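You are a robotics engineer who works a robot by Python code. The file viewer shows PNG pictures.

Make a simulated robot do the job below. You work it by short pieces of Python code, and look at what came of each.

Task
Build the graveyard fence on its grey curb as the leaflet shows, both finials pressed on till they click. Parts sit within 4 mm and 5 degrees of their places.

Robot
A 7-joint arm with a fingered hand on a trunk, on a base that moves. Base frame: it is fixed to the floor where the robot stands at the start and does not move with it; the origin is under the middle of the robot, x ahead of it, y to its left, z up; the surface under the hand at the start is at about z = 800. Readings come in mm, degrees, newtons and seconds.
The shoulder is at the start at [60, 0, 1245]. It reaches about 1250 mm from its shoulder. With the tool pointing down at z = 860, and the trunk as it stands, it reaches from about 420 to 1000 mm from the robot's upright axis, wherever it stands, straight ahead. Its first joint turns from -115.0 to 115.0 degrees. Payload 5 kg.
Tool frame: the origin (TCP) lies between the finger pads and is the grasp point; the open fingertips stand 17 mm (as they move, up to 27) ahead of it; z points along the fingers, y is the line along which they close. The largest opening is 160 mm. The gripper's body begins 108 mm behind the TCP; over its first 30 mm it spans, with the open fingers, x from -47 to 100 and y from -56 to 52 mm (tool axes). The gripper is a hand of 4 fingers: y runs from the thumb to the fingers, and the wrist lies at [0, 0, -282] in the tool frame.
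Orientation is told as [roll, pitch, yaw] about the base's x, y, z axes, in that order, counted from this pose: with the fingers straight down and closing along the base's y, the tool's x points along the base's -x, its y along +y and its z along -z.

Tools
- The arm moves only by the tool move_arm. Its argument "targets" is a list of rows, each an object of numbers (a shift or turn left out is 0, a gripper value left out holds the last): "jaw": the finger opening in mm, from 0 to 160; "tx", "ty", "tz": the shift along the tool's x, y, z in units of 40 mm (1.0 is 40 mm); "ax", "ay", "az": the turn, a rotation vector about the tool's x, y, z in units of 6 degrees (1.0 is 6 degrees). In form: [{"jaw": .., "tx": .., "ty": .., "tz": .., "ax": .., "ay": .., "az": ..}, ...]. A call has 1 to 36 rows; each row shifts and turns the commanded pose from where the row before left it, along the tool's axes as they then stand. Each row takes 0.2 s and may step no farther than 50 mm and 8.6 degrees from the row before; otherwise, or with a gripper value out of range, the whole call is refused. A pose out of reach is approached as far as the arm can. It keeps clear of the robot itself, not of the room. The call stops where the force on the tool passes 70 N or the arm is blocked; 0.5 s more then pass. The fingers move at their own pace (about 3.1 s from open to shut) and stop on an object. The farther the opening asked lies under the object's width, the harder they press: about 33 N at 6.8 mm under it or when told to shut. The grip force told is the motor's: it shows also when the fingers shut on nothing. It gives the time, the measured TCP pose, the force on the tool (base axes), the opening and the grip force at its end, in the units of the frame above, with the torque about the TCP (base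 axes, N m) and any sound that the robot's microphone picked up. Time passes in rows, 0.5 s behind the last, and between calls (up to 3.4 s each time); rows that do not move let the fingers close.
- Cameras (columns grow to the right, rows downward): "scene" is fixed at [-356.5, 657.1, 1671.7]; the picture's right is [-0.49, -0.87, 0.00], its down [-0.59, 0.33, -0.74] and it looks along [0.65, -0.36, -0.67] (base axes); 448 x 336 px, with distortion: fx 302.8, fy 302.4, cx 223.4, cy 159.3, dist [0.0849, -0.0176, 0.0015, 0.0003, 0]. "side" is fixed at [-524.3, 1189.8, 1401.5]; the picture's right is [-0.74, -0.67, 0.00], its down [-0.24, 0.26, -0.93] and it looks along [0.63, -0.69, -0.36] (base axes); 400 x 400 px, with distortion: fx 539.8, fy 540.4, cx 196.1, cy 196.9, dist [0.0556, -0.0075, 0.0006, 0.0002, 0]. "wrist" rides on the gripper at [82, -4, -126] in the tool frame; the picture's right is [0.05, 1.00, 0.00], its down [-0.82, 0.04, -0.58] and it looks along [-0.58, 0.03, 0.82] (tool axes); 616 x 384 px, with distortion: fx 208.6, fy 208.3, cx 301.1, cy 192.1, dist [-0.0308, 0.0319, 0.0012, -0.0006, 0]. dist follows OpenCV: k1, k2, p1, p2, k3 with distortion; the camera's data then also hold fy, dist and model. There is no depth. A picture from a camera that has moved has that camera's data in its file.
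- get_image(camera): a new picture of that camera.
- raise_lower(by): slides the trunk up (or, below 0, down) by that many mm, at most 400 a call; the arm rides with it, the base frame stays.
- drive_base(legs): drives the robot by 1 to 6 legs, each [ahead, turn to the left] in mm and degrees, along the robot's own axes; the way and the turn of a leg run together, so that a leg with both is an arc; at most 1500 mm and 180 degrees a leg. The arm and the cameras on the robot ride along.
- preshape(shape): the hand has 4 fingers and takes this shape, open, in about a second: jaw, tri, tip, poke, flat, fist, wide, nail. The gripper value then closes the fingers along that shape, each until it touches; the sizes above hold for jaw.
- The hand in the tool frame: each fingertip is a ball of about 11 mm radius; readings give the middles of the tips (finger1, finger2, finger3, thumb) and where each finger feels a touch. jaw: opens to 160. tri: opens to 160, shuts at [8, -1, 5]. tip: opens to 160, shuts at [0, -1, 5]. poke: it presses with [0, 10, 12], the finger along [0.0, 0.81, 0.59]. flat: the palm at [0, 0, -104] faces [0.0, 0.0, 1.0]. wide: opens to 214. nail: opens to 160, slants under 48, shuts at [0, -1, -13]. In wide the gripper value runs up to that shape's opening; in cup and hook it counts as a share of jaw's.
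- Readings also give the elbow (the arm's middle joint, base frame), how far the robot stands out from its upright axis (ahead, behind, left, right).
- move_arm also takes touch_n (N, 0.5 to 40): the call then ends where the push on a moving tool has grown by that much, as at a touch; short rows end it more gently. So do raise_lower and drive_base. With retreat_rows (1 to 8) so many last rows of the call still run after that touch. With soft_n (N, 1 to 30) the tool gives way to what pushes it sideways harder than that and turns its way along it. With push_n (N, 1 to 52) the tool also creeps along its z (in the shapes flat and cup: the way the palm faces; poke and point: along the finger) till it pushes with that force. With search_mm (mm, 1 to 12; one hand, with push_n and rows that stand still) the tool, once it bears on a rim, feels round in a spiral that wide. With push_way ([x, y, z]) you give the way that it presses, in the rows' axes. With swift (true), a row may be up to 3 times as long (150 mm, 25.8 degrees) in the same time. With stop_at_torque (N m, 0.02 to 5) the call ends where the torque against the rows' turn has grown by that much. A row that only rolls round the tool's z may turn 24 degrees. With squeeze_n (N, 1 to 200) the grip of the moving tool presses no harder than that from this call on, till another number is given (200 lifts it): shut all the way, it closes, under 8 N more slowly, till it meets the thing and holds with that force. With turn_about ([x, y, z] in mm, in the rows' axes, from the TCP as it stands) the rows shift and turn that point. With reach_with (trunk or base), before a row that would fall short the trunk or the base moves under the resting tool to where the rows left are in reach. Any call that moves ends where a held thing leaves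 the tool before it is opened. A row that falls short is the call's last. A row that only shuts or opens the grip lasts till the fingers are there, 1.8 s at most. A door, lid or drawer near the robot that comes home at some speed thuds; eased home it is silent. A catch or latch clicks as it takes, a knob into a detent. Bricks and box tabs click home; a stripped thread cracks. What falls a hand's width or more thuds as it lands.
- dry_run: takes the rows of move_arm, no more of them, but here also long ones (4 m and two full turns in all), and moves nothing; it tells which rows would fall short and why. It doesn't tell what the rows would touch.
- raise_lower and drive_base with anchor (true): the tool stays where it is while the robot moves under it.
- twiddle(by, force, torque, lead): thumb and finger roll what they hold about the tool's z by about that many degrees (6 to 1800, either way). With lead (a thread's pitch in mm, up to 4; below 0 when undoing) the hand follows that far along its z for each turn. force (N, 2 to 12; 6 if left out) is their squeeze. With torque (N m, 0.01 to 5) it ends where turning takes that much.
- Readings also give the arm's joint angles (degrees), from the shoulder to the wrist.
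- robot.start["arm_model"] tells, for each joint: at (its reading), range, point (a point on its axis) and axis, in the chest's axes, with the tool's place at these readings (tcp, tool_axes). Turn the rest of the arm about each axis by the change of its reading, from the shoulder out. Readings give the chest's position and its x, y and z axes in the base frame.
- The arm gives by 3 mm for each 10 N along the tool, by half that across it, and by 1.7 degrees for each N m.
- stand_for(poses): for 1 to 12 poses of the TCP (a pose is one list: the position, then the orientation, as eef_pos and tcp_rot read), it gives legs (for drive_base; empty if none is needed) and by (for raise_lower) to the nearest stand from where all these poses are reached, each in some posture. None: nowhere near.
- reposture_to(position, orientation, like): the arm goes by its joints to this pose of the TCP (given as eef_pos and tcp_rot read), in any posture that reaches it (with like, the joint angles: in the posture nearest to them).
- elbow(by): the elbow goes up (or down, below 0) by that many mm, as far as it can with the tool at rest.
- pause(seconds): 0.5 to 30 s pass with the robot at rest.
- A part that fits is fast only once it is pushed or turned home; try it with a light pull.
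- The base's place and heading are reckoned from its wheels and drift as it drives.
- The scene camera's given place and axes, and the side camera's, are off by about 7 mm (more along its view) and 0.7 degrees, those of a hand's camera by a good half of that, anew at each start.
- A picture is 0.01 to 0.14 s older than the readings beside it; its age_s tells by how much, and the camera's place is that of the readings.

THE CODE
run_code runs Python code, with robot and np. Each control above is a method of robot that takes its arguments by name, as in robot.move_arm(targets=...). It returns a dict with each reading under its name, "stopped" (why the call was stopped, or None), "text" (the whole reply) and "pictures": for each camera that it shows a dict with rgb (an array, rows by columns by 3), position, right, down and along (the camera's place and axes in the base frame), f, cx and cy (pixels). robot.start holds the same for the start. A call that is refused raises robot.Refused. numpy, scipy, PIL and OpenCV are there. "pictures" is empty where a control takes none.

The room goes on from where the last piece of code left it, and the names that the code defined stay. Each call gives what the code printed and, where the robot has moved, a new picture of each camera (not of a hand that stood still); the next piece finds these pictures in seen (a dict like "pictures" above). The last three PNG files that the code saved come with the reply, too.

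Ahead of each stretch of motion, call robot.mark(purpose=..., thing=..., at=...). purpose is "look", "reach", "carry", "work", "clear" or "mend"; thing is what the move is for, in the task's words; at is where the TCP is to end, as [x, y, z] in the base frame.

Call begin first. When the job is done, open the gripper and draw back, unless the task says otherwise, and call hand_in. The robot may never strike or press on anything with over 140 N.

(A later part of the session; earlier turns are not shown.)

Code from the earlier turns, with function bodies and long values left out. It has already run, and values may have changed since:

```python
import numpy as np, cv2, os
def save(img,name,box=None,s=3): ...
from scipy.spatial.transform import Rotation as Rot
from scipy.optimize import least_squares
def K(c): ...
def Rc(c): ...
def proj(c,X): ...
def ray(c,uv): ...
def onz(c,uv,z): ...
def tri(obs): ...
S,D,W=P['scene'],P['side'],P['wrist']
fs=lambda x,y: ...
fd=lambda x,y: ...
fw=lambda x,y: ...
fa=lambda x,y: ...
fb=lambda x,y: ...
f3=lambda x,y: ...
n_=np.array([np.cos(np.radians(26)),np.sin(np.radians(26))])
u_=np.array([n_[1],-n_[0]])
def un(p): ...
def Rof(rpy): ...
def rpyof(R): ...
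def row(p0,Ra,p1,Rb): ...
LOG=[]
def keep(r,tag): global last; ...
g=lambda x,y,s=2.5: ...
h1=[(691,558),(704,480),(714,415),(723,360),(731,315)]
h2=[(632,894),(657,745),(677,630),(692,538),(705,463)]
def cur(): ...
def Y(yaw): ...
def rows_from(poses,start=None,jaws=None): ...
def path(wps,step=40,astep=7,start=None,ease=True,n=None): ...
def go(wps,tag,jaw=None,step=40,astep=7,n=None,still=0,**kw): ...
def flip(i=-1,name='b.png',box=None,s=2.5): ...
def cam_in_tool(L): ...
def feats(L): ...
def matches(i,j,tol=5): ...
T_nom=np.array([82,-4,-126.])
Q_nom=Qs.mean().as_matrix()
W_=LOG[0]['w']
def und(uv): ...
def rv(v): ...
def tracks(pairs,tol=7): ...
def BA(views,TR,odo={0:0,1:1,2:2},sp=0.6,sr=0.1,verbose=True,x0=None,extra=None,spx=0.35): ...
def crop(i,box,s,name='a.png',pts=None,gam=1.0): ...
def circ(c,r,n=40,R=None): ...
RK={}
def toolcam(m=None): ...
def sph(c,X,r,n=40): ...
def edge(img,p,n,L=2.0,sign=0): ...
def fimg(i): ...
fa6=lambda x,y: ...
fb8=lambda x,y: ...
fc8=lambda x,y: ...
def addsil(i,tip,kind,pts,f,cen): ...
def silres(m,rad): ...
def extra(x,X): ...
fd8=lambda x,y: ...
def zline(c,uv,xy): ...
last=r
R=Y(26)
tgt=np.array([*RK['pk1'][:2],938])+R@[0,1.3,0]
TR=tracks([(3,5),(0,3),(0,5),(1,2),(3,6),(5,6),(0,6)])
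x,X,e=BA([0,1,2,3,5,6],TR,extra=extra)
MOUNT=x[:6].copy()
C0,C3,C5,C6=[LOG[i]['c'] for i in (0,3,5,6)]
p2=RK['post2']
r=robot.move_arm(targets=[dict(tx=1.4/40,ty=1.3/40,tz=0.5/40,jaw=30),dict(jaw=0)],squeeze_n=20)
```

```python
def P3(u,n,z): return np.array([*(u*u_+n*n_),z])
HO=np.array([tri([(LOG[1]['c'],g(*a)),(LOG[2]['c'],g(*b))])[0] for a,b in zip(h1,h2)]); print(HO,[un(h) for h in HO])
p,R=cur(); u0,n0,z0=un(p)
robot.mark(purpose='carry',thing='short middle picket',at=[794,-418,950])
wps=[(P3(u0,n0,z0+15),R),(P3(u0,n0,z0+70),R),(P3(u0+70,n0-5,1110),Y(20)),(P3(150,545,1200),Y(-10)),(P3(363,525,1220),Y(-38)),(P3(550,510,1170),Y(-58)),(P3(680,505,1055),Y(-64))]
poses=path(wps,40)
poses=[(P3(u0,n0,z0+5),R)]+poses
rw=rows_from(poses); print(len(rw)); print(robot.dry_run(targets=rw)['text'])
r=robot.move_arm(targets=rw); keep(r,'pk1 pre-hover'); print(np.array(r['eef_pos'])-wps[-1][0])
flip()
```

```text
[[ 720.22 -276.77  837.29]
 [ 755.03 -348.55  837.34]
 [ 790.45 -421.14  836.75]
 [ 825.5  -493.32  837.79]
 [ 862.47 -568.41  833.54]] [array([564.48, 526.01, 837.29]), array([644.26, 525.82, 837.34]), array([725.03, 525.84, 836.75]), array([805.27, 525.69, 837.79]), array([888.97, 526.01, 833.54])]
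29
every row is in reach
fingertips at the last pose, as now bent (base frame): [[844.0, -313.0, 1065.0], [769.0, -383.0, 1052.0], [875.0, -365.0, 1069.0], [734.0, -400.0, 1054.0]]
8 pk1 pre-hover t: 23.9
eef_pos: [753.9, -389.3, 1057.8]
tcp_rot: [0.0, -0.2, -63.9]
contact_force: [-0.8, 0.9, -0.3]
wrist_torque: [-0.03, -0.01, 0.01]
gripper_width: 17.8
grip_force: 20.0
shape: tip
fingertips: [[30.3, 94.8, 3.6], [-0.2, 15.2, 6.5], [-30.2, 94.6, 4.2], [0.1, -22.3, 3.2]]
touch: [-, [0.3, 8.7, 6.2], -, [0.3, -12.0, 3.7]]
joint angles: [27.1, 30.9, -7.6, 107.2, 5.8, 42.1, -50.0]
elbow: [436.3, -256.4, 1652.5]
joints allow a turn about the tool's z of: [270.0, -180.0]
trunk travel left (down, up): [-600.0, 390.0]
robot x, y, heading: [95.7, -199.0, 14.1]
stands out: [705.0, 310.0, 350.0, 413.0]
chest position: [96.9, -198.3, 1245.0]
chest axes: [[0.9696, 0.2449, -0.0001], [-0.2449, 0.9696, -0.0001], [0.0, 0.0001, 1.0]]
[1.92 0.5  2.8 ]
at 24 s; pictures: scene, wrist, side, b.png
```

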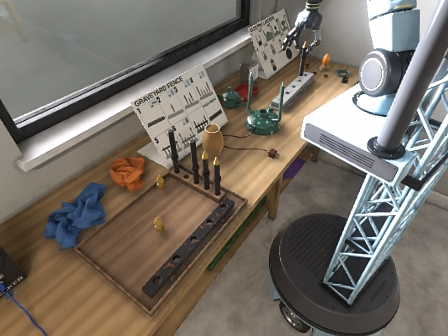

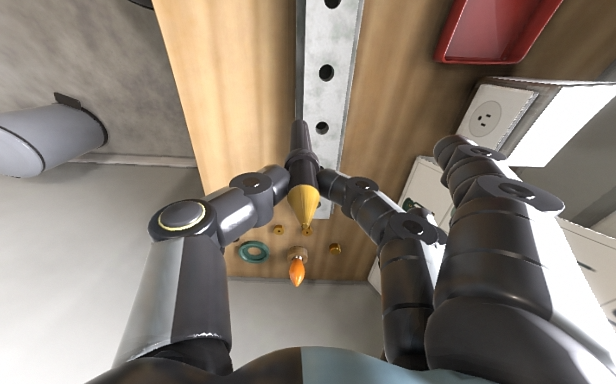

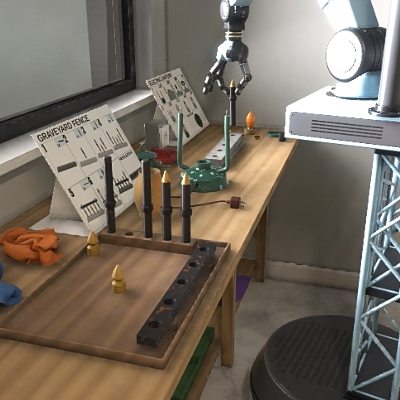

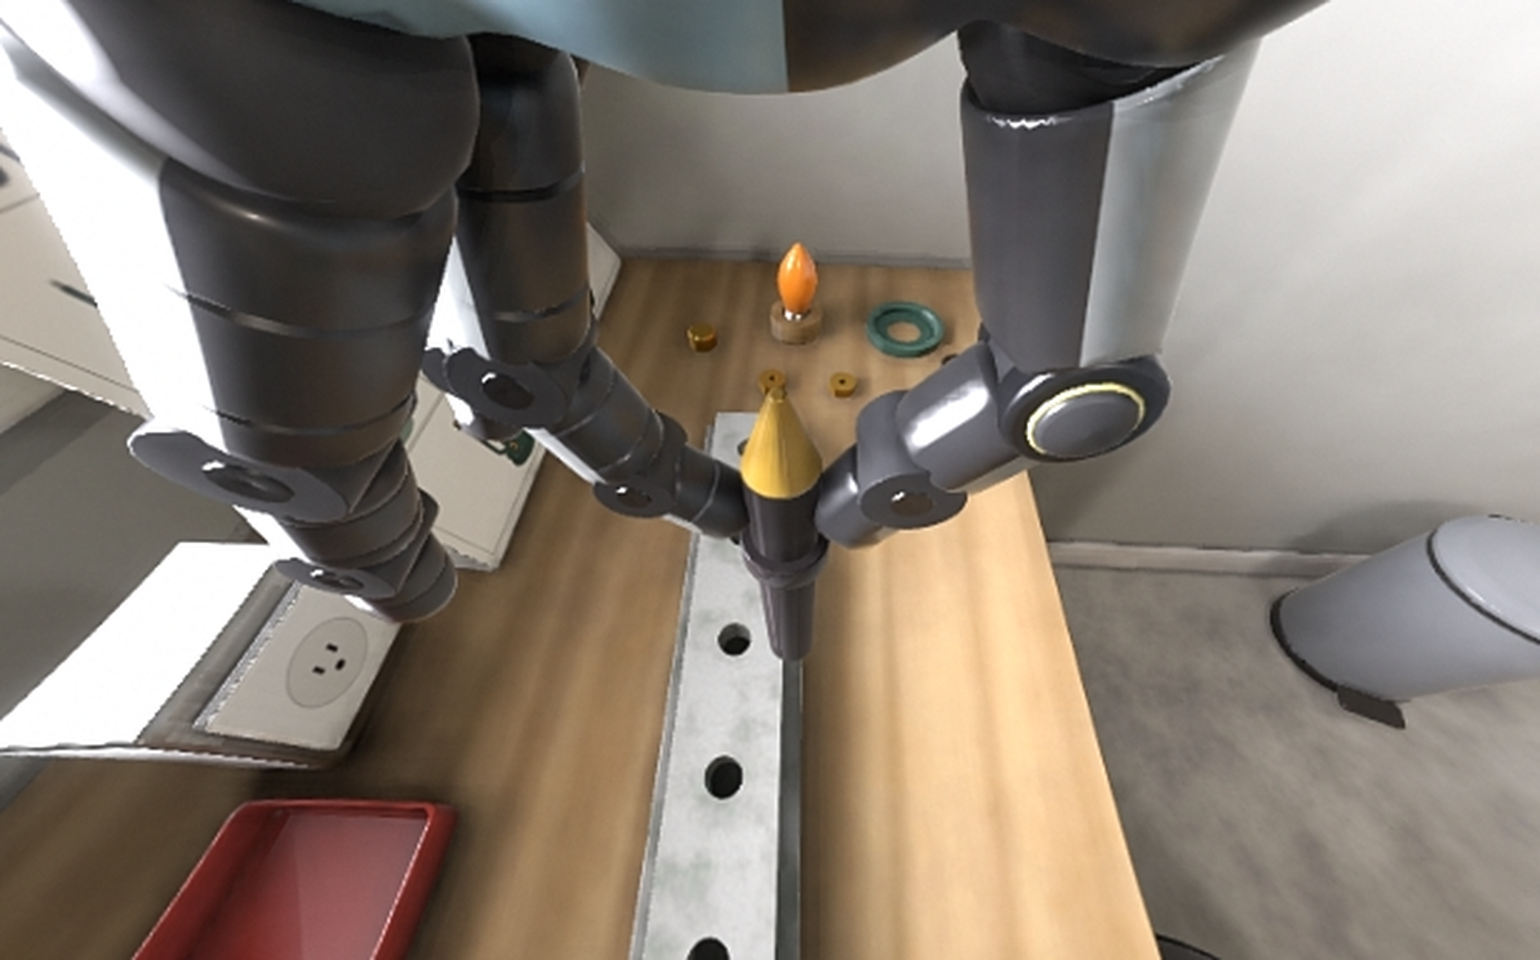

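```python
def nomcam(i):
    L=LOG[i]; Q=rv(MOUNT[3:6])@Q_nom@L['R'].T
    c=dict(W_); c.update(position=L['p']+L['R']@(T_nom+MOUNT[:3]),right=Q[0],down=Q[1],along=Q[2]); return c
def camof(i): return LOG[i].get('c') or nomcam(i)
def fit_hole(i,uv0,z,r=11,arc=None,sign=1,c=None,L0=2.5):
    c=c or camof(i); im=fimg(i); X=onz(c,uv0,z); 
    for it,L in enumerate((L0,1.5,1.0)):
        pp=proj(c,circ(X,r,48)); cen=proj(c,X)[0]; E=[]
        for k in range(48):
            tg=pp[(k+1)%48]-pp[k-1]; n=np.array([tg[1],-tg[0]]); n*=np.sign(n@(pp[k]-cen))
            if not(2<pp[k][0]<613 and 2<pp[k][1]<381): continue
            if arc and not arc(pp[k]-cen): continue
            q,gm=edge(im,pp[k],n,L,sign); E.append(onz(c,q,z)[:2])
        E=np.array(E)
        s=least_squares(lambda v:np.linalg.norm(E-v[:2],axis=1)-v[2],[X[0],X[1],r],loss='soft_l1',f_scale=0.15)
        X=np.array([*s.x[:2],z]); r=s.x[2]
    return proj(c,X)[0],X,r,np.std(s.fun)
HOBS={k:[] for k in range(5)}
for i,hh in((1,h1),(2,h2)):
    for k,a in enumerate(hh):
        uv,X_,r_,sd=fit_hole(i,g(*a),837); HOBS[k].append((i,tuple(uv))); print(i,k,X_,round(r_,2),round(sd,2))
for k,a in((1,(723,777)),(2,(734,638))):
    uv,X_,r_,sd=fit_hole(8,g(*a),837); HOBS[k].append((8,tuple(uv))); print(8,k,X_,un(X_),round(r_,2),round(sd,2))
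crop(8,(265,50,345,240),7,'a.png',None,0.6)
crop(seen['side']['rgb'],(205,55,265,175),10,'b.png',None,0.7)
```

```text
1 0 [ 719.76 -276.51  837.  ] 10.58 0.16
1 1 [ 754.78 -348.66  837.  ] 10.54 0.32
1 2 [ 789.86 -421.16  837.  ] 10.27 0.41
1 3 [ 825.03 -493.26  837.  ] 10.11 0.5
1 4 [ 859.9  -565.98  837.  ] 9.75 0.85
2 0 [ 719.83 -276.9   837.  ] 10.81 0.15
2 1 [ 754.61 -349.02  837.  ] 10.7 0.14
2 2 [ 789.57 -421.27  837.  ] 10.67 0.16
2 3 [ 824.25 -493.72  837.  ] 10.65 0.22
2 4 [ 859.43 -566.32  837.  ] 10.51 0.36
8 1 [ 758.26 -330.33  837.  ] [629.3  536.71 837.  ] 10.79 0.15
8 2 [ 795.01 -401.8   837.  ] [709.65 538.41 837.  ] 10.7 0.17
at 24 s; pictures: a.png, b.png
```

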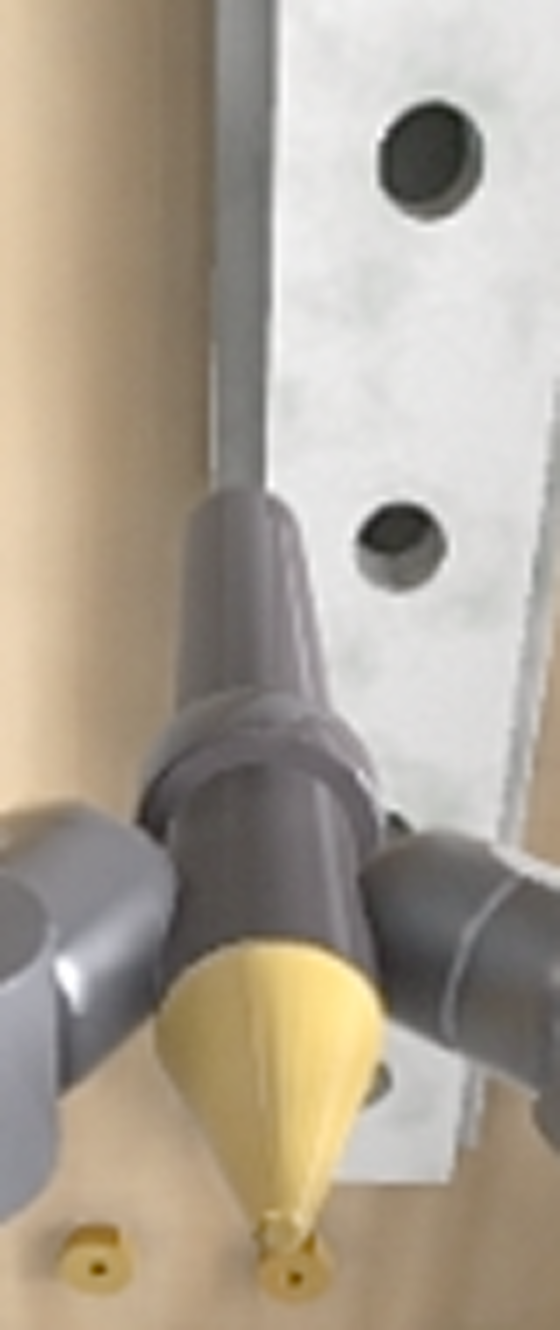

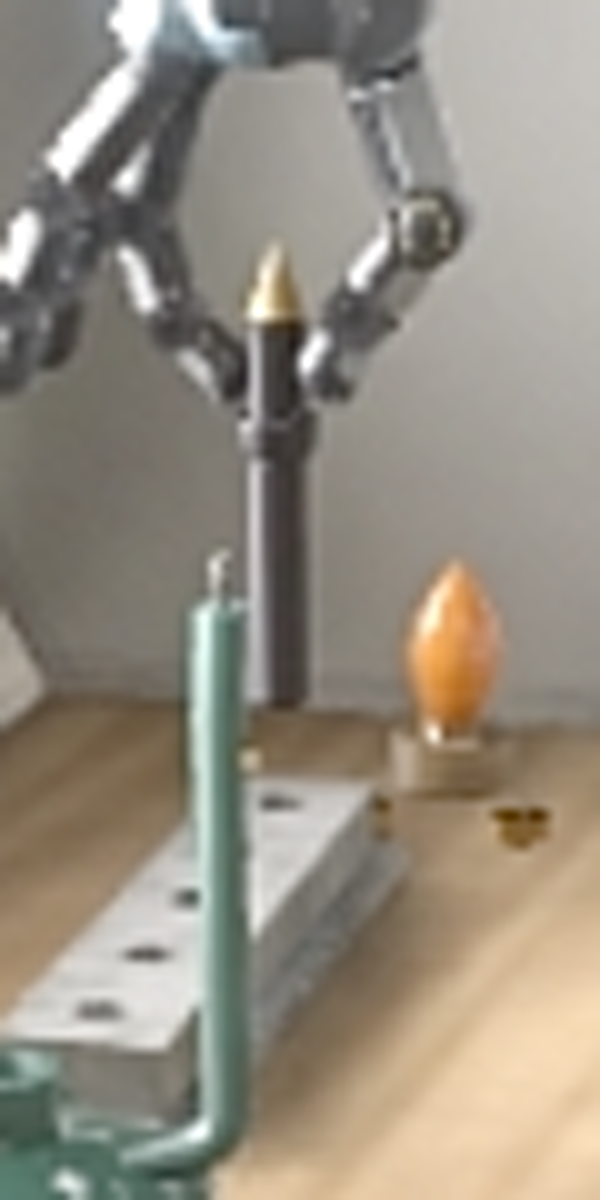

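```python
def rays_tool(uv):
    tc=toolcam(); on=und(uv); d=np.c_[on,np.ones(len(on))]@Rc(tc); return tc['position'],d/np.linalg.norm(d,axis=1)[:,None]
def axis(v): 
    a=np.array([v[2],v[3],1.]); return np.array([v[0],v[1],0]),a/np.linalg.norm(a)
def cyl_sil(c,A,a,r,ss):
    """silhouette points (two sides) of a cylinder at stations ss"""
    w=c['position']-A; w=w-(w@a)*a; d=np.linalg.norm(w); w/=d; b=np.cross(a,w)
    ca=r/d; sa=np.sqrt(1-ca*ca)
    return [np.array([A+s*a+r*(ca*w+sg*sa*b) for s in ss]) for sg in(1,-1)]
def circ_ax(A,a,s,r,ang,ref):
    e1=np.array(ref,float)-(np.array(ref)@a)*a; e1/=np.linalg.norm(e1); e2=np.cross(a,e1); ang=np.radians(ang)
    return A+s*a+r*(np.cos(ang)[:,None]*e1+np.sin(ang)[:,None]*e2)
def side_edges(i,c,A,a,r,ss,L=2):
    im=fimg(i); out=[]
    for sd in cyl_sil(c,A,a,r,ss):
        pp=proj(c,sd); tg=pp[-1]-pp[0]; n=np.array([tg[1],-tg[0]])
        out.append(np.array([edge(im,q,n,L)[0] for q in pp]))
    return out
def line_dist(o,d,A,a):
    n=np.cross(d,a); n/=np.linalg.norm(n,axis=1)[:,None]; return np.abs(n@(A-o))
tc=toolcam(); v=np.array([0.5,-1.7,0,0]); A,a=axis(v)
E=side_edges(8,tc,A,a,10.4,np.linspace(55,122,12),2.5)
o,d=rays_tool(np.vstack(E))
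for x0,tx in((0.5,0),(0.5,0.01),(0.5,-0.01)):
    s=least_squares(lambda w:line_dist(o,d,*axis([x0,w[0],tx,w[1]]))-w[2],[-1.7,0,10.4]); print(x0,tx,s.x*[1,100,1],s.fun.std())
s=least_squares(lambda w:line_dist(o,d,*axis([0.5,w[0],w[3],w[1]]))-w[2],[-1.7,0,10.4,0]); print(s.x*[1,100,1,100],s.fun.std())
v=np.array([0.5,s.x[0],0,s.x[1]]);A,a=axis(v)
an=np.linspace(-90,90,19)
crop(8,(275,105,335,240),9,'a.png',[np.vstack(E),proj(tc,circ_ax(A,a,132,10.4,an,[1,0,0])),proj(tc,circ_ax(A,a,-11,10.4,an,[1,0,0])),proj(tc,circ_ax(A,a,26,14,an,[1,0,0]))],0.6)
fs10=lambda x,y:(205+(x+.5)/10-.5,55+(y+.5)/10-.5)
print([zline(D,fs10(*p),LOG[8]['p']) for p in [(274,243),(275,317),(278,414),(279,445),(284,703)]])
```

```text
0.5 0 [-1.03 -3.04 10.29] 0.19855593000971083
0.5 0.01 [-1.03 -3.12 10.18] 0.20402174821721836
0.5 -0.01 [-1.02 -2.96 10.4 ] 0.1963590206313071
[-1.02 -2.95 10.41 -1.06] 0.19635252717542248
[np.float64(1098.0046343850756), np.float64(1070.976262209996), np.float64(1035.1276107054591), np.float64(1023.568414737655), np.float64(925.3844285712694)]
at 24 s; pictures: a.png
```

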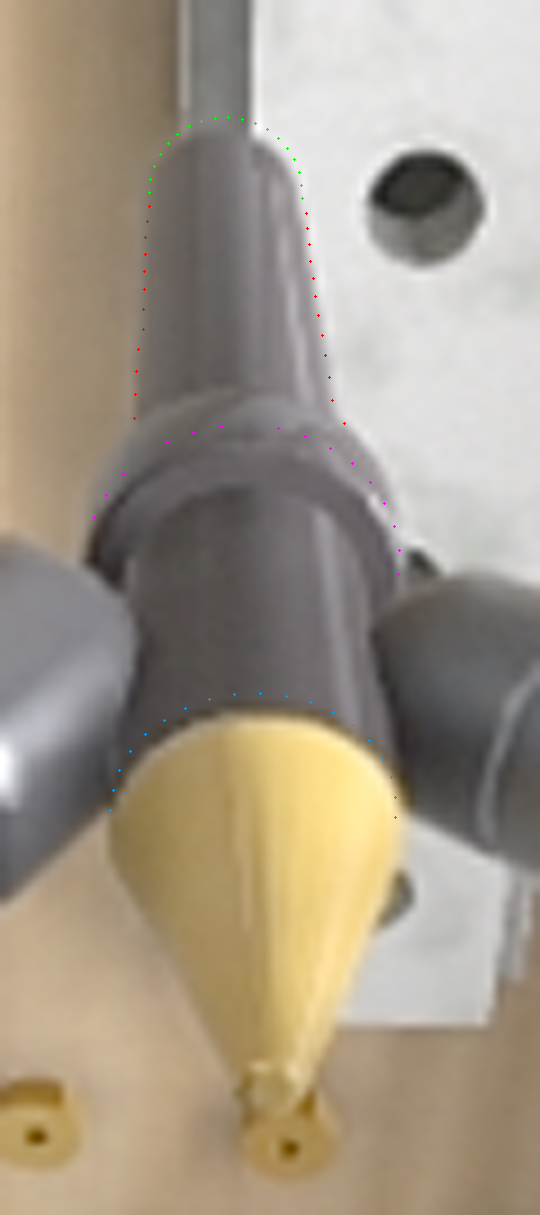

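```python
def upright(a,yaw):
    R=Y(yaw); w=R@a; ax=np.cross(w,[0,0,-1.]); 
    return Rot.from_rotvec(ax/ max(np.linalg.norm(ax),1e-9)*np.arcsin(np.linalg.norm(ax))).as_matrix()@R
held=dict(v=np.array([0.3,-1.0,0.0,-0.030]),L=132.)
def tcp_for(bottom,yaw):
    A,a=axis(held['v']); R=upright(a,yaw); return np.array(bottom,float)-R@(A+a*held['L']),R
p,R=tcp_for([794.8,-401.5,848],-63)
r=go([(p+[0,0,22],R),(p,R)],'pk1 hover',step=25)
crop(len(LOG)-1,(260,0,350,240),5,'a.png',None,0.7)
```

```text
9 pk1 hover t: 25.6
eef_pos: [797.5, -402.6, 980.5]
tcp_rot: [1.7, 0.0, -63.0]
contact_force: [-0.4, 0.2, 0.2]
wrist_torque: [-0.01, 0.0, -0.03]
gripper_width: 17.8
grip_force: 19.3
shape: tip
fingertips: [[30.3, 94.8, 3.6], [-0.2, 15.2, 6.5], [-30.2, 94.6, 4.2], [0.1, -22.3, 3.2]]
touch: [-, [0.2, 9.2, 5.3], -, [-0.1, -12.2, 4.2]]
joint angles: [29.6, 40.4, -5.2, 101.7, 7.7, 37.1, -52.5]
elbow: [495.8, -282.2, 1598.9]
joints allow a turn about the tool's z of: [270.0, -170.0]
trunk travel left (down, up): [-600.0, 390.0]
robot x, y, heading: [95.7, -199.0, 14.1]
stands out: [744.0, 310.0, 350.0, 440.0]
chest position: [96.9, -198.4, 1245.0]
chest axes: [[0.9695, 0.2449, 0.0], [-0.2449, 0.9695, 0.0], [0.0, 0.0, 1.0]]
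   err [ 1.67 -1.29  0.47] rows 6
at 26 s; pictures: scene, wrist, side, a.png
```

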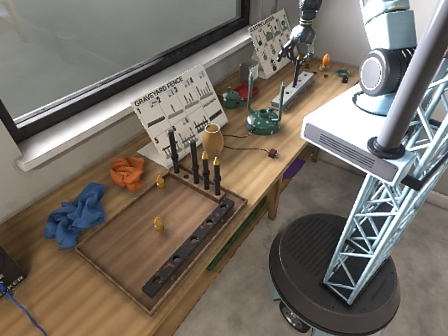

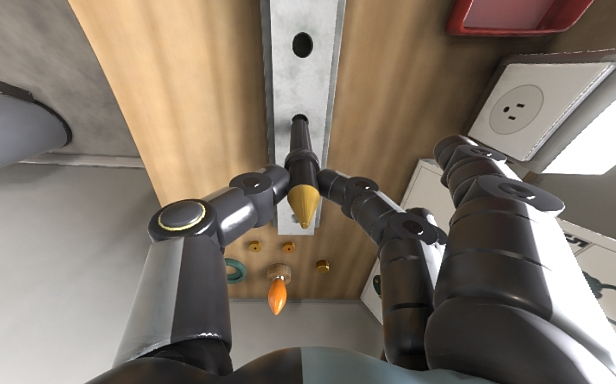

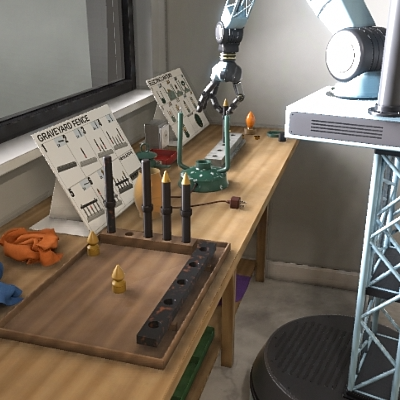

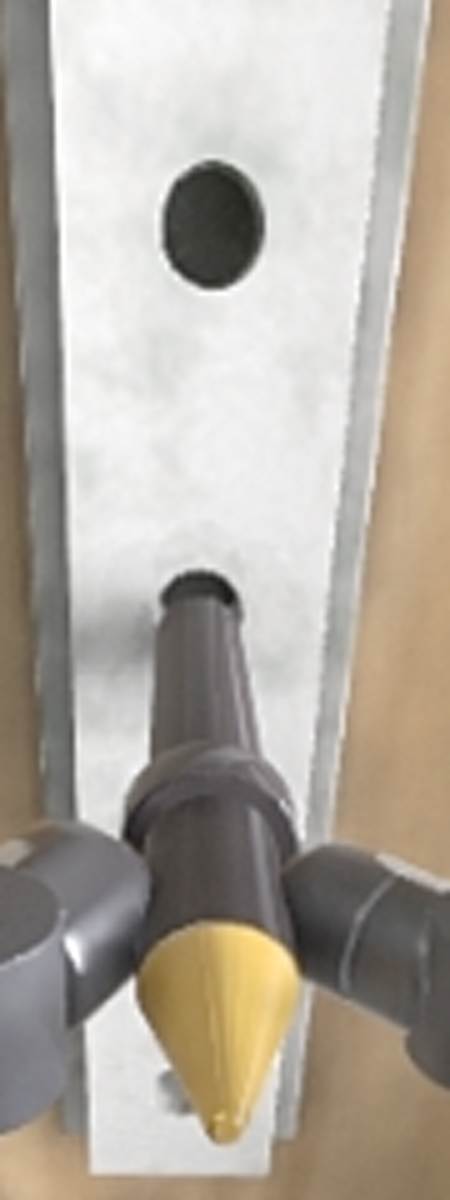

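```python
uv,X1,r_,sd=fit_hole(9,(302.5,44.5),837); HOBS[1].append((9,tuple(uv))); print(X1,r_,sd)
uv,X2,r_,sd=fit_hole(9,(300,121.5),837,arc=lambda d:d[1]<-1.5,L0=1.5); print(X2,r_,sd)
TR=tracks([(3,5),(0,3),(0,5),(1,2),(3,6),(5,6),(0,6),(2,8),(8,9),(1,8),(2,9)],tol=12)
TRh=[sorted(v) for v in HOBS.values()]
x,X,e=BA([0,1,2,3,5,6,8,9],TRh*4+TR,extra=extra); MOUNT=x[:6].copy()
HO=X[:5].copy(); print(HO,np.linalg.norm(np.diff(HO,axis=0),axis=1))
def fit_held(i,s0=55,s1=122,L=2.0,r=10.35):
    tc=toolcam(); v=held['v'].copy()
    for LL in (L,1.2):
        A,a=axis(v); E=side_edges(i,tc,A,a,r,np.linspace(s0,s1,14),LL); o,d=rays_tool(np.vstack(E))
        s=least_squares(lambda w:np.r_[line_dist(o,d,*axis([v[0],w[0],v[2],w[1]]))-w[2],(w[0]+1.5)*0.2],[v[1],v[3],r],loss='soft_l1',f_scale=.2)
        v[1],v[3]=s.x[:2]
    print('held',v*[1,1,100,100],'r',s.x[2].round(2),'sd',s.fun.std().round(2)); return v
held['v']=fit_held(9)
def tool_pose(i):
    c=camof(i); Q=rv(MOUNT[3:6])@Q_nom; R=Rc(c).T@Q; return c['position']-R@(T_nom+MOUNT[:3]),R
p,R=tool_pose(9); A,a=axis(held['v']); B=p+R@(A+a*132); print('foot',B,'axis',R@a,'offset to hole',HO[2]-B, R.T@(HO[2]-B))
C9=camof(9)
crop(9,(280,105,325,160),16,'a.png',[proj(C9,circ(HO[2],10.8)),proj(C9,circ(B+[0,0,4],10.35))],0.6)
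```

```text
[ 758.91 -329.79  837.  ] 10.862173808182597 0.12142242461938718
[ 795.52 -401.16  837.  ] 10.518044514255793 0.09892408909833268
mount [-1.21 -0.33  4.06 -0.1   0.69 -0.08] +- [0.37 0.57 0.5  0.15 0.16 0.14] median px 0.14 620
0 [-6.54  0.12 -0.41  0.09  0.05  0.34]
1 [ 2.25 13.69 -0.07 -0.03 -0.08  1.54]
2 [ 6.1  16.96  0.13  0.    0.13  1.52]
3 [ 0.42  0.76  0.32 -0.05  0.09  0.03]
5 [-0.32  0.03  0.39  0.11 -0.11 -0.05]
6 [-0.09 -0.79 -0.3  -0.07 -0.04  0.02]
8 [ 0.21 -0.17 -0.01  0.1  -0.09  0.06]
9 [-0.22  0.12 -0.05 -0.06  0.03 -0.07]
[[ 722.3  -259.19  839.79]
 [ 758.66 -329.83  840.2 ]
 [ 794.94 -400.39  840.98]
 [ 831.54 -471.03  840.88]
 [ 867.8  -541.64  841.42]] [79.45 79.34 79.56 79.38]
held [ 0.3  -0.91  0.   -3.35] r 10.39 sd 0.13
foot [ 795.81 -402.99  848.42] axis [-0. -0. -1.] offset to hole [-0.88  2.6  -7.44] [2.72 0.18 7.45]
at 26 s; pictures: a.png
```

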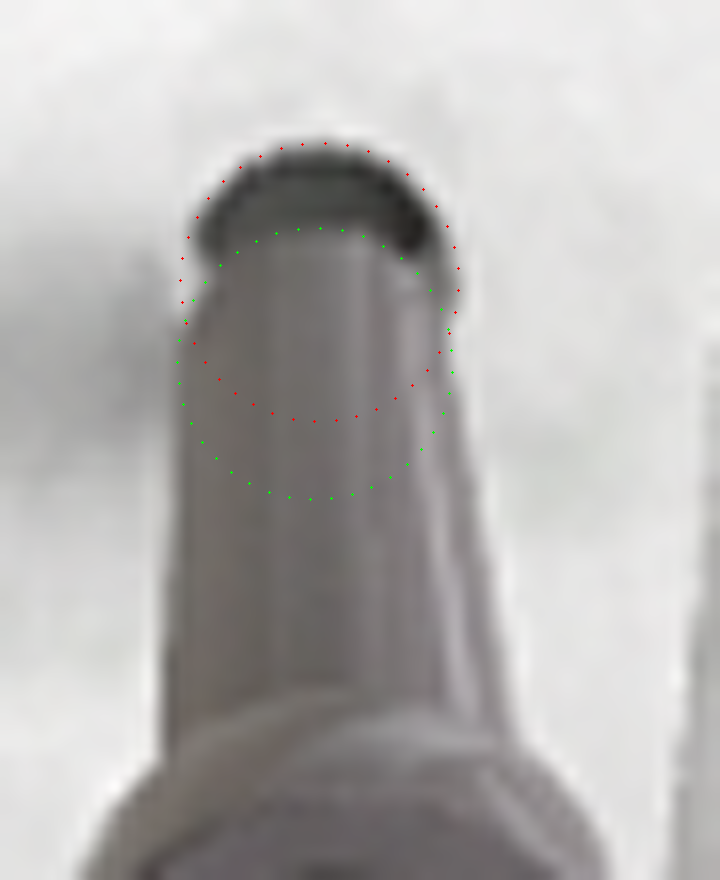

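```python
def vrows(R,dxy,steps):
    """base-frame correction dxy in the first row, then straight down by the steps"""
    out=[]
    for k,s in enumerate(steps):
        d=np.array([0,0,-float(s)]); 
        if k==0: d[:2]=dxy
        t=R.T@d/40; out.append(dict(tx=float(t[0]),ty=float(t[1]),tz=float(t[2])))
    return out
d=R@[2.3,0.2,0]
r=robot.move_arm(targets=vrows(R,d[:2],[2,2,2,2,2,2,2,3,4,4,4,3]+[2]*9),touch_n=4); keep(r,'pk1 in')
crop(len(LOG)-1,(260,0,350,240),5,'a.png',None,0.7)
```

```text
10 pk1 in t: 29.5
eef_pos: [795.6, -400.7, 943.1]
tcp_rot: [1.8, -0.1, -63.0]
contact_force: [-0.5, 0.0, 2.5]
wrist_torque: [0.08, -0.01, 0.03]
gripper_width: 17.8
grip_force: 19.8
shape: tip
fingertips: [[30.3, 94.8, 3.6], [-0.2, 15.2, 6.5], [-30.2, 94.6, 4.2], [0.1, -22.3, 3.2]]
touch: [-, [-0.1, 9.4, 5.5], -, [0.2, -10.4, 3.7]]
joint angles: [30.0, 43.3, -4.5, 102.1, 7.9, 33.7, -52.6]
elbow: [513.1, -286.2, 1578.1]
joints allow a turn about the tool's z of: [270.0, -170.0]
trunk travel left (down, up): [-600.0, 390.0]
robot x, y, heading: [95.7, -199.0, 14.1]
stands out: [743.0, 310.0, 350.0, 437.0]
chest position: [97.0, -198.5, 1245.0]
chest axes: [[0.9696, 0.2449, -0.0001], [-0.2449, 0.9696, 0.0], [0.0001, 0.0, 1.0]]
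stopped in row 17: the force on the tool changed by as much as was asked; the commanded pose now lies on the row's line, as far along as the tool got
at 29 s; pictures: scene, wrist, side, a.png
```

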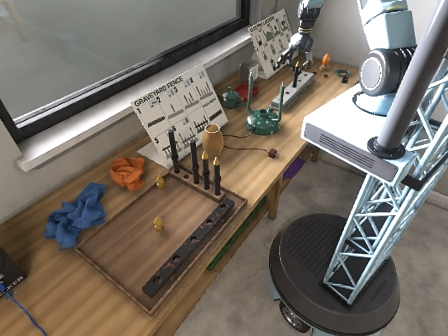

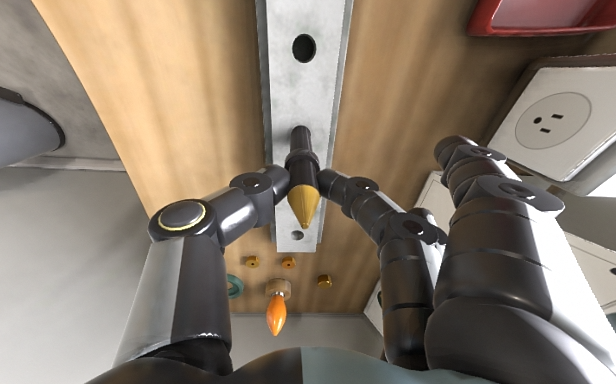

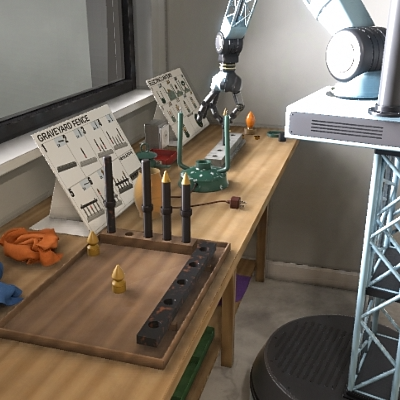

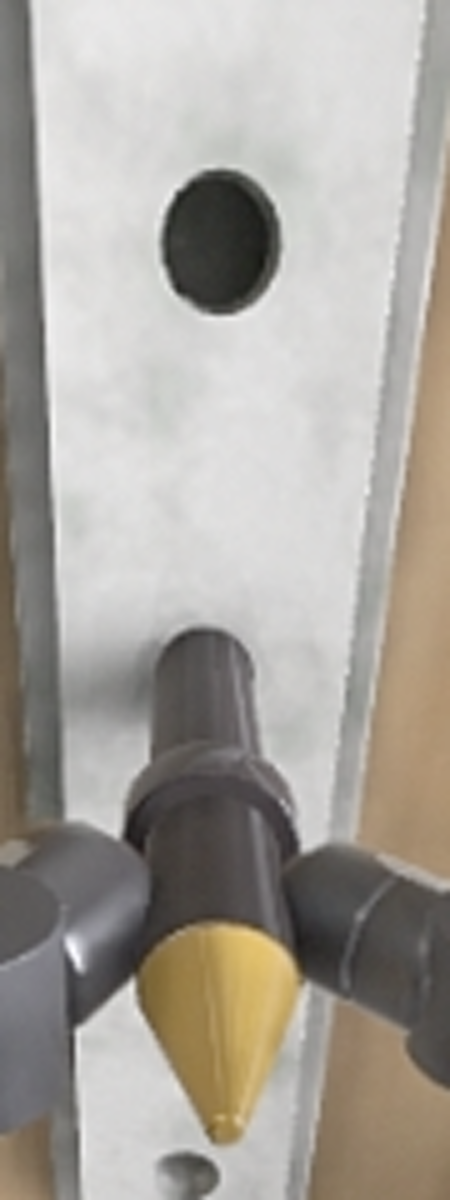

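```python
ORI=[Rof(LOG[9]['r']['tcp_rot']),Rof(LOG[10]['r']['tcp_rot'])]   # recent orientation readings carried along by the commanded turns
def cur():
    return np.array(last['eef_pos'],float),Rot.from_matrix(np.array(ORI)).mean().as_matrix()
def mv(rw,tag,**kw):
    global ORI
    r=robot.move_arm(targets=rw,**kw)
    M=np.eye(3)
    for q in rw: M=M@rv(6*np.array([q.get('ax',0),q.get('ay',0),q.get('az',0)],float))
    Rm=Rof(r['tcp_rot']); ORI=[o@M for o in ORI][-7:]
    if np.degrees(Rot.from_matrix(ORI[-1].T@Rm).magnitude())>0.9: ORI=[]
    ORI.append(Rm)
    global last
    last=r
    pics=r['pictures']
    if 'wrist' not in pics: pics=dict(pics); pics['wrist']=robot.get_image(camera='wrist')['pictures']['wrist']
    LOG.append(dict(tag=tag,p=np.array(r['eef_pos']),R=Rm,Rf=cur()[1],w=pics['wrist'],pics=pics,tips=np.array(r['fingertips']),r={k:v for k,v in r.items() if k!='pictures'}))
    skip=('trunk','robot x','stands out','chest','elbow','joints allow','shape')
    print(len(LOG)-1,tag,' | '.join(l for l in r['text'].split('\n') if not l.startswith(skip)))
    return r
def go(wps,tag,jaw=None,step=40,astep=7,n=None,pre=[],post=[],**kw):
    rw=rows_from(path(wps,step,astep,n=n))
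    if jaw is not None: rw[0]['jaw']=float(jaw)
    r=mv(pre+rw+post,tag,**kw); print('   err',np.array(r['eef_pos'])-wps[-1][0],'rows',len(rw)); return r
RK['pk3']=RK['pk2']+(RK['pk2']-RK['post1'])/3*[1,1,0]; print(RK['pk3'],un(RK['pk3']))
p,R=cur(); u0,n0,z0=un(p)
robot.mark(purpose='clear',thing='short middle picket',at=[795,-400,1000])
r=go([(p+[0,0,60],R)],'let go',pre=[dict(jaw=46)],step=30)
Rg=Y(26); tgt=np.array([*RK['pk3'][:2],938])+Rg@[0,1.5,0]; ut,nt,_=un(tgt)
robot.mark(purpose='reach',thing='first tall picket',at=tgt.tolist())
r=go([(P3(u0-110,n0-10,1095),Y(-58)),(P3(363,495,1135),Y(-35)),(P3(50,450,1125),Y(8)),(P3(ut+15,nt,1065),Y(25)),(P3(ut,nt,1000),Rg),(tgt,Rg)],'at pk3')
crop(len(LOG)-1,(200,0,420,330),4,'a.png',None,0.7)
```

```text
[ 304.43  324.71 1007.89] [-158.39  415.96 1007.89]
11 let go t: 32.0 | eef_pos: [795.8, -399.9, 1002.8] | tcp_rot: [1.8, -0.1, -63.0] | contact_force: [0.0, 0.4, -0.7] | wrist_torque: [-0.03, 0.02, 0.01] | gripper_width: 46.4 | grip_force: 0.0 | fingertips: [[29.7, 123.8, -14.9], [-0.4, 33.5, 6.0], [-30.1, 123.9, -15.2], [-0.4, -36.0, 4.8]] | joint angles: [29.5, 38.2, -5.1, 102.2, 7.0, 38.7, -51.7]
   err [ 0.2  0.8 -0.3] rows 4
12 at pk3 t: 38.0 | eef_pos: [301.1, 324.7, 939.3] | tcp_rot: [0.0, -0.1, 25.7] | contact_force: [-0.3, -0.7, 0.0] | wrist_torque: [0.0, -0.01, 0.0] | gripper_width: 46.4 | grip_force: 0.1 | fingertips: [[29.7, 123.8, -14.9], [-0.4, 33.5, 6.0], [-30.1, 123.9, -15.2], [-0.4, -36.0, 4.8]] | joint angles: [-43.1, 35.9, 19.6, 123.7, -28.3, 24.6, -16.4]
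   err [-2.67 -1.36  1.3 ] rows 28
at 38 s; pictures: scene, wrist, side, a.png
```

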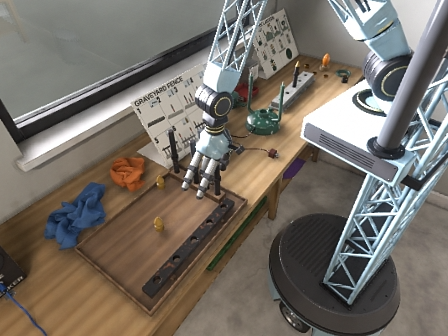

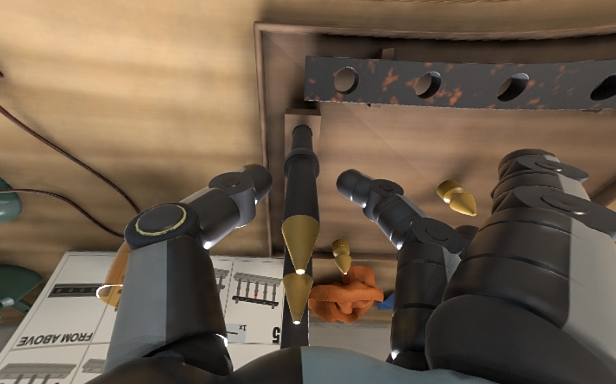

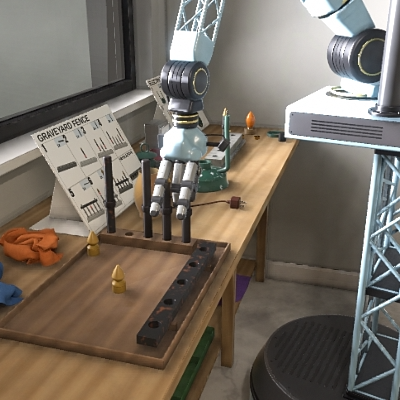

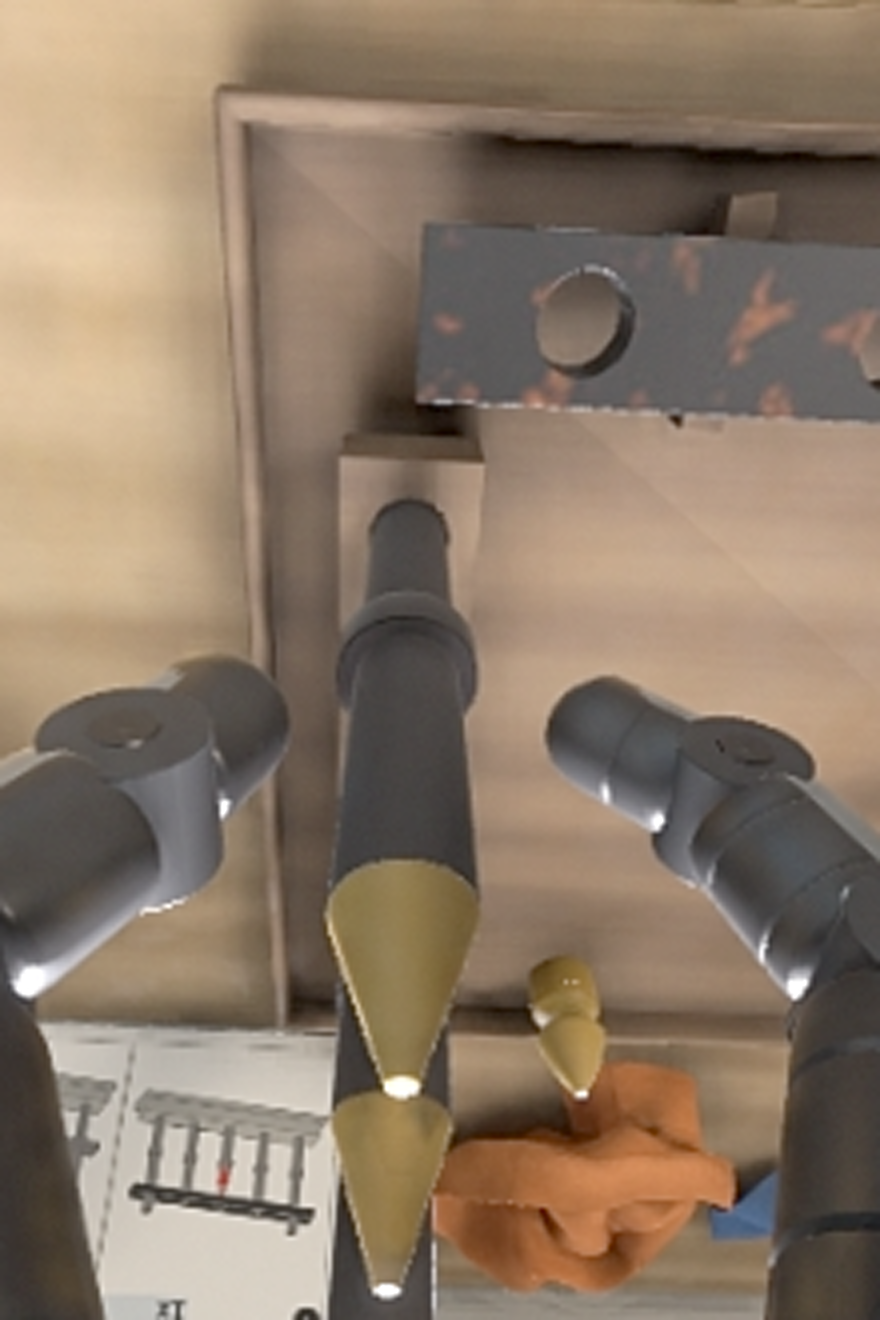

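```python
def fit_peg(i,v0,segs,r=10.39,show=None):
    """upright peg in the tool frame; returns x,y at the tool's z=0 and the lean along y"""
    tc=toolcam(); R=LOG[i]['Rf']; a0=R.T@[0,0,-1.]; v=np.array([v0[0],v0[1],a0[0],a0[1]])
    for LL in (3,1.5,1.0):
        A,a=axis(v); E=np.vstack([np.vstack(side_edges(i,tc,A,a,r,np.linspace(s0,s1,10),LL)) for s0,s1 in segs]); o,d=rays_tool(E)
        s=least_squares(lambda w:np.r_[line_dist(o,d,*axis([w[0],w[1],a0[0],w[2]]))-r,(w[2]-a0[1])*20],[v[0],v[1],v[3]],loss='soft_l1',f_scale=.15)
        v[0],v[1],v[3]=s.x
    print('peg',v*[1,1,100,100],'sd',s.fun.std().round(2)); return v,E
v,E=fit_peg(12,(-3,-1.4),[(-36,12),(60,100)])
print('predicted',LOG[12]['Rf'].T@(RK['pk3']-LOG[12]['p']))
A,a=axis(v); tc=toolcam(); an=np.linspace(-90,90,19); zt=LOG[12]['p'][2]
crop(12,(275,110,335,290),7,'a.png',[E,proj(tc,circ_ax(A,a,zt-830,10.8,an,[1,0,0])),proj(tc,circ_ax(A,a,zt-981,10.4,an,[1,0,0])),proj(tc,circ_ax(A,a,zt-914,14,an,[1,0,0]))],0.6)
```

```text
peg [-1.15 -1.64  0.04 -0.35] sd 0.24
predicted [ -3.02  -1.45 -68.59]
at 38 s; pictures: a.png
```

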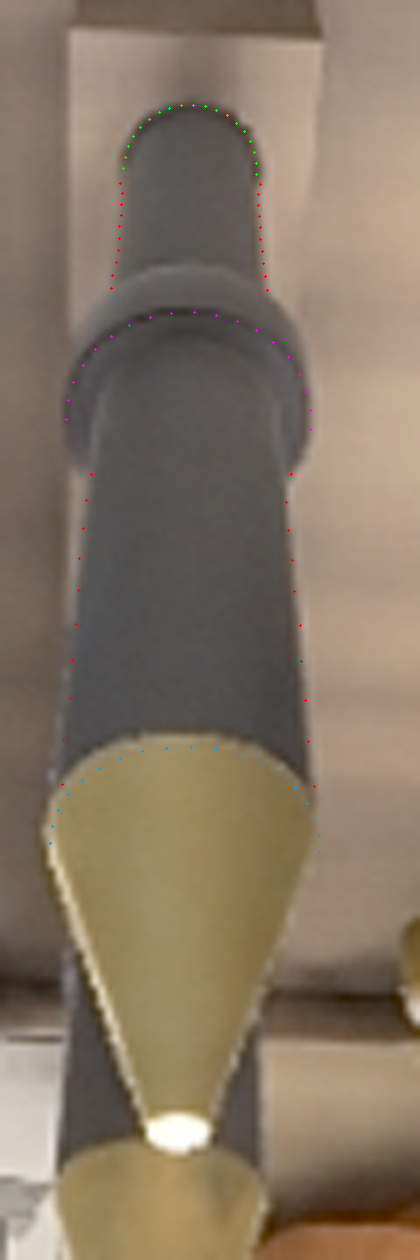

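```python
r=mv([dict(tx=-1.6/40,ty=-0.1/40,tz=1/40,jaw=30),dict(jaw=0)],'grip pk3',squeeze_n=20)
def carry_peg(k,tag,thing,top):
    p,R=cur(); u0,n0,z0=un(p); held['L']=z0-806.0
    pt,Rt=tcp_for([*HO[k][:2],848],-63); ut,nt,zt=un(pt)
    robot.mark(purpose='carry',thing=thing,at=[float(pt[0]),float(pt[1]),float(zt-38)])
    wps=[(P3(u0,n0,z0+15),R),(P3(u0,n0,z0+70),R),(P3(u0+70,n0+.1*(525-n0),1110),Y(20)),(P3(150,n0+.6*(525-n0),1200),Y(-10)),(P3(363,525,1220),Y(-38))]
    wps+=top+[(pt+[0,0,50],Rt),(pt,Rt)]
    rw=rows_from([(P3(u0,n0,z0+5),R)]+path(wps,42)); 
    t=robot.dry_run(targets=rw)['text']; print(len(rw),t.split('\n')[0])
    assert t.startswith('every')
    r=mv(rw,tag); print('err',np.array(r['eef_pos'])-pt); return r
if 15<r['gripper_width']<21:
    ut,nt,_=un(HO[3])
    r=carry_peg(3,'pk3 hover','first tall picket',[(P3(640,536,1190),Y(-59)),(P3(ut-25,nt,1135),Y(-63))])
    crop(len(LOG)-1,(260,0,350,280),4,'a.png',None,0.7)
```

```text
13 grip pk3 t: 40.1 | eef_pos: [304.1, 326.4, 939.3] | tcp_rot: [0.0, -0.2, 25.7] | contact_force: [0.4, 0.0, -0.1] | wrist_torque: [0.01, -0.04, 0.02] | gripper_width: 17.4 | grip_force: 20.1 | fingertips: [[30.0, 112.9, -6.3], [-0.3, 16.0, 6.1], [-30.8, 113.4, -5.4], [0.0, -21.7, 3.1]] | touch: [-, [1.6, 9.3, 5.1], -, [1.0, -12.6, 3.1]] | joint angles: [-43.1, 36.0, 19.4, 123.6, -28.5, 24.4, -16.4]
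33 every row is in reach
14 pk3 hover t: 47.2 | eef_pos: [833.6, -469.0, 978.5] | tcp_rot: [1.8, 0.0, -63.1] | contact_force: [-0.2, -0.2, 0.1] | wrist_torque: [0.0, -0.01, -0.04] | gripper_width: 17.2 | grip_force: 19.6 | fingertips: [[30.0, 93.7, 3.8], [-0.3, 16.0, 6.1], [-29.2, 93.9, 3.6], [0.0, -21.7, 3.1]] | touch: [-, [1.3, 8.6, 5.5], -, [0.7, -12.1, 3.7]] | joint angles: [33.3, 45.4, -6.2, 91.5, 8.7, 42.5, -56.8]
err [ 1.11  1.88 -2.83]
at 47 s; pictures: scene, wrist, side, a.png
```

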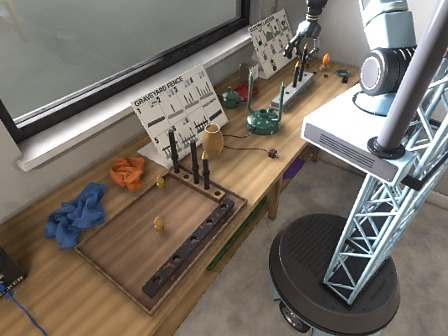

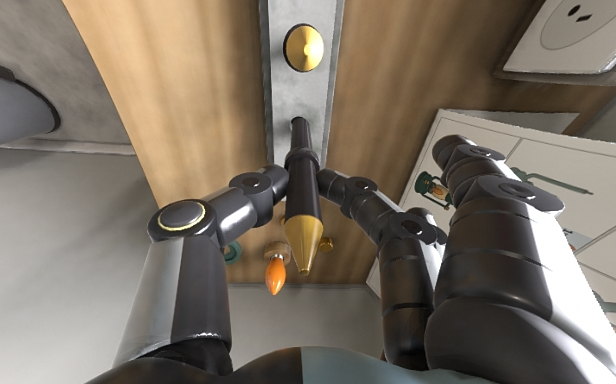

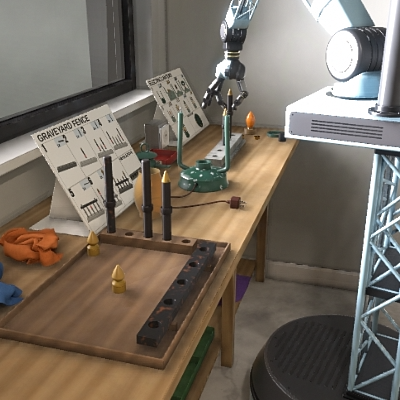

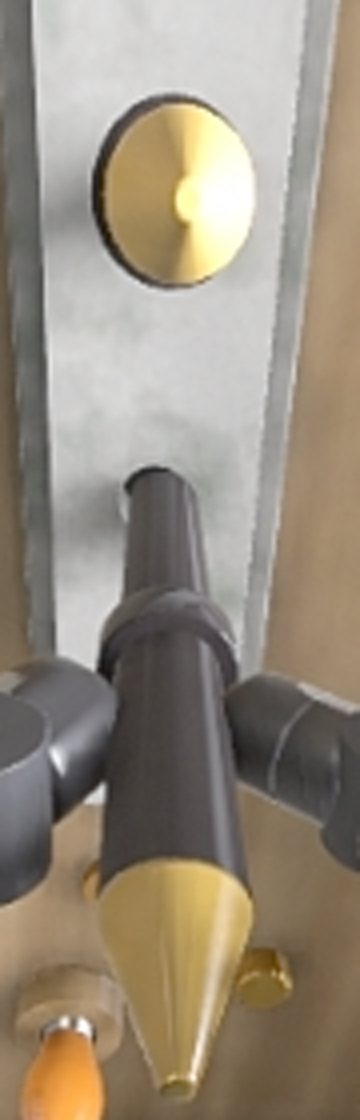

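```python
def filtcam(i):
    L=LOG[i]; R=L.get('Rf',L['R']); Q=rv(MOUNT[3:6])@Q_nom@R.T
    c=dict(W_); c.update(position=L['p']+R@(T_nom+MOUNT[:3]),right=Q[0],down=Q[1],along=Q[2]); return c
def hover_view(i,k,x0=1.0):
    held['v'][0]=x0; held['v'][2]=0
    held['v']=fit_held(i,55,held['L']-12)
    C=filtcam(i); p,R=LOG[i]['p'],LOG[i]['Rf']; A,a=axis(held['v']); B=p+R@(A+a*held['L'])
    H=np.array([*HO[k][:2],839.5])
    print('foot',B,'axis',R@a*100,'to hole (tool)',R.T@(H-B))
    crop(i,(278,105,323,150),20,'a.png',[proj(C,circ(H,10.8)),proj(C,circ(B+[0,0,4],10.35))],0.6)
    return C,B,H
C,B,H=hover_view(14,3)
```

```text
held [ 1.   -1.62  0.   -1.56] r 10.44 sd 0.18
foot [ 833.78 -467.78  845.17] axis [  1.56   0.79 -99.98] to hole (tool) [-1.88 -3.66  5.55]
at 47 s; pictures: a.png
```

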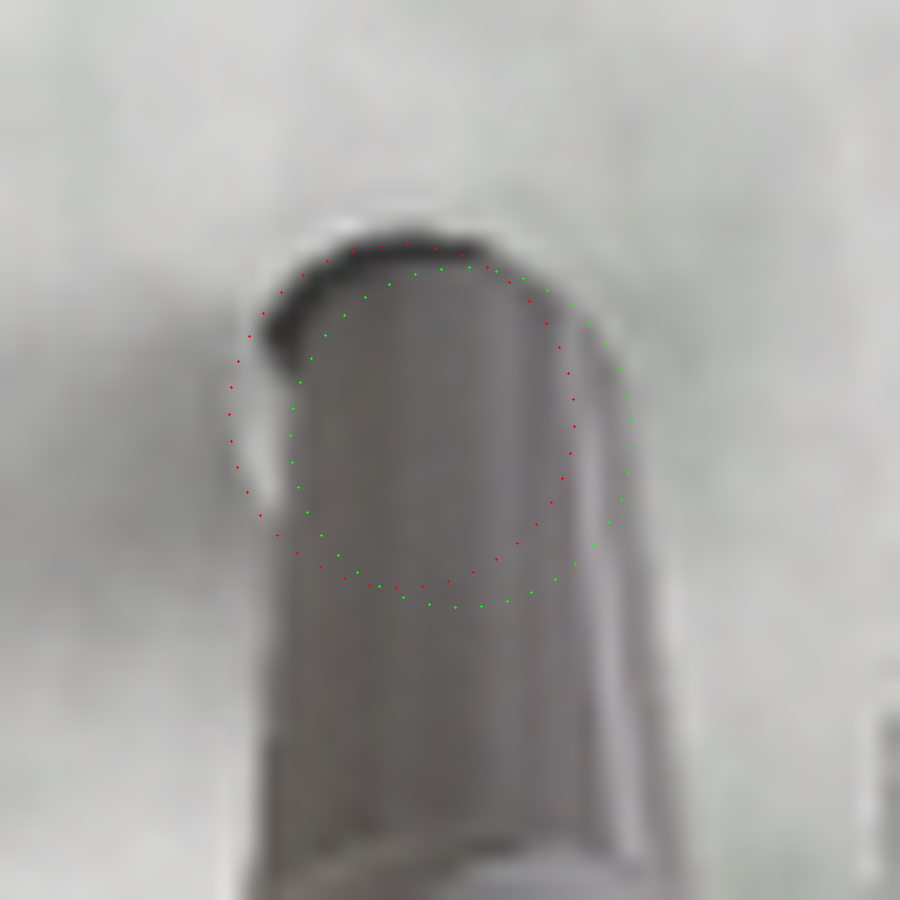

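```python
def insert(i,dx,dy,tag):
    p,R=LOG[i]['p'],LOG[i]['Rf']; A,a=axis(held['v']); B=p+R@(A+a*held['L'])
    d=R@[dx,dy,0]; B2=B+[d[0],d[1],0]
    w=R@a; ax=np.cross(w,[0,0,-1.]); R2=Rot.from_rotvec(ax).as_matrix()@R
    zs=[]; z=B[2]-0.5; zs.append(z); z-=1; zs.append(z)
    while z>803:
        z-= 4 if 817<z<834 else 2
        zs.append(z)
    poses=[(np.array([B2[0],B2[1],z])-R2@(A+a*held['L']),R2) for z in zs]
    r=mv(rows_from(poses,(p,R)),tag,touch_n=4)
    print('foot z',r['eef_pos'][2]-held['L']); return r
r=insert(14,-1.4,-3.6,'pk3 in')
crop(len(LOG)-1,(260,0,350,280),4,'a.png',None,0.7)
```

```text
15 pk3 in t: 50.8 | eef_pos: [833.5, -471.3, 945.0] | tcp_rot: [1.2, 0.2, -63.0] | contact_force: [-0.5, 0.8, 1.6] | wrist_torque: [0.02, -0.04, -0.01] | gripper_width: 16.5 | grip_force: 20.0 | fingertips: [[30.0, 93.7, 3.8], [-0.3, 16.0, 6.1], [-29.2, 93.9, 3.6], [0.0, -21.7, 3.1]] | touch: [-, [1.3, 8.6, 5.9], -, [1.4, -12.5, 3.3]] | joint angles: [33.4, 48.2, -6.1, 90.9, 8.5, 40.7, -56.7] | stopped in row 16: the force on the tool changed by as much as was asked; the commanded pose now lies on the row's line, as far along as the tool got
foot z 811.7
at 51 s; pictures: scene, wrist, side, a.png
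```

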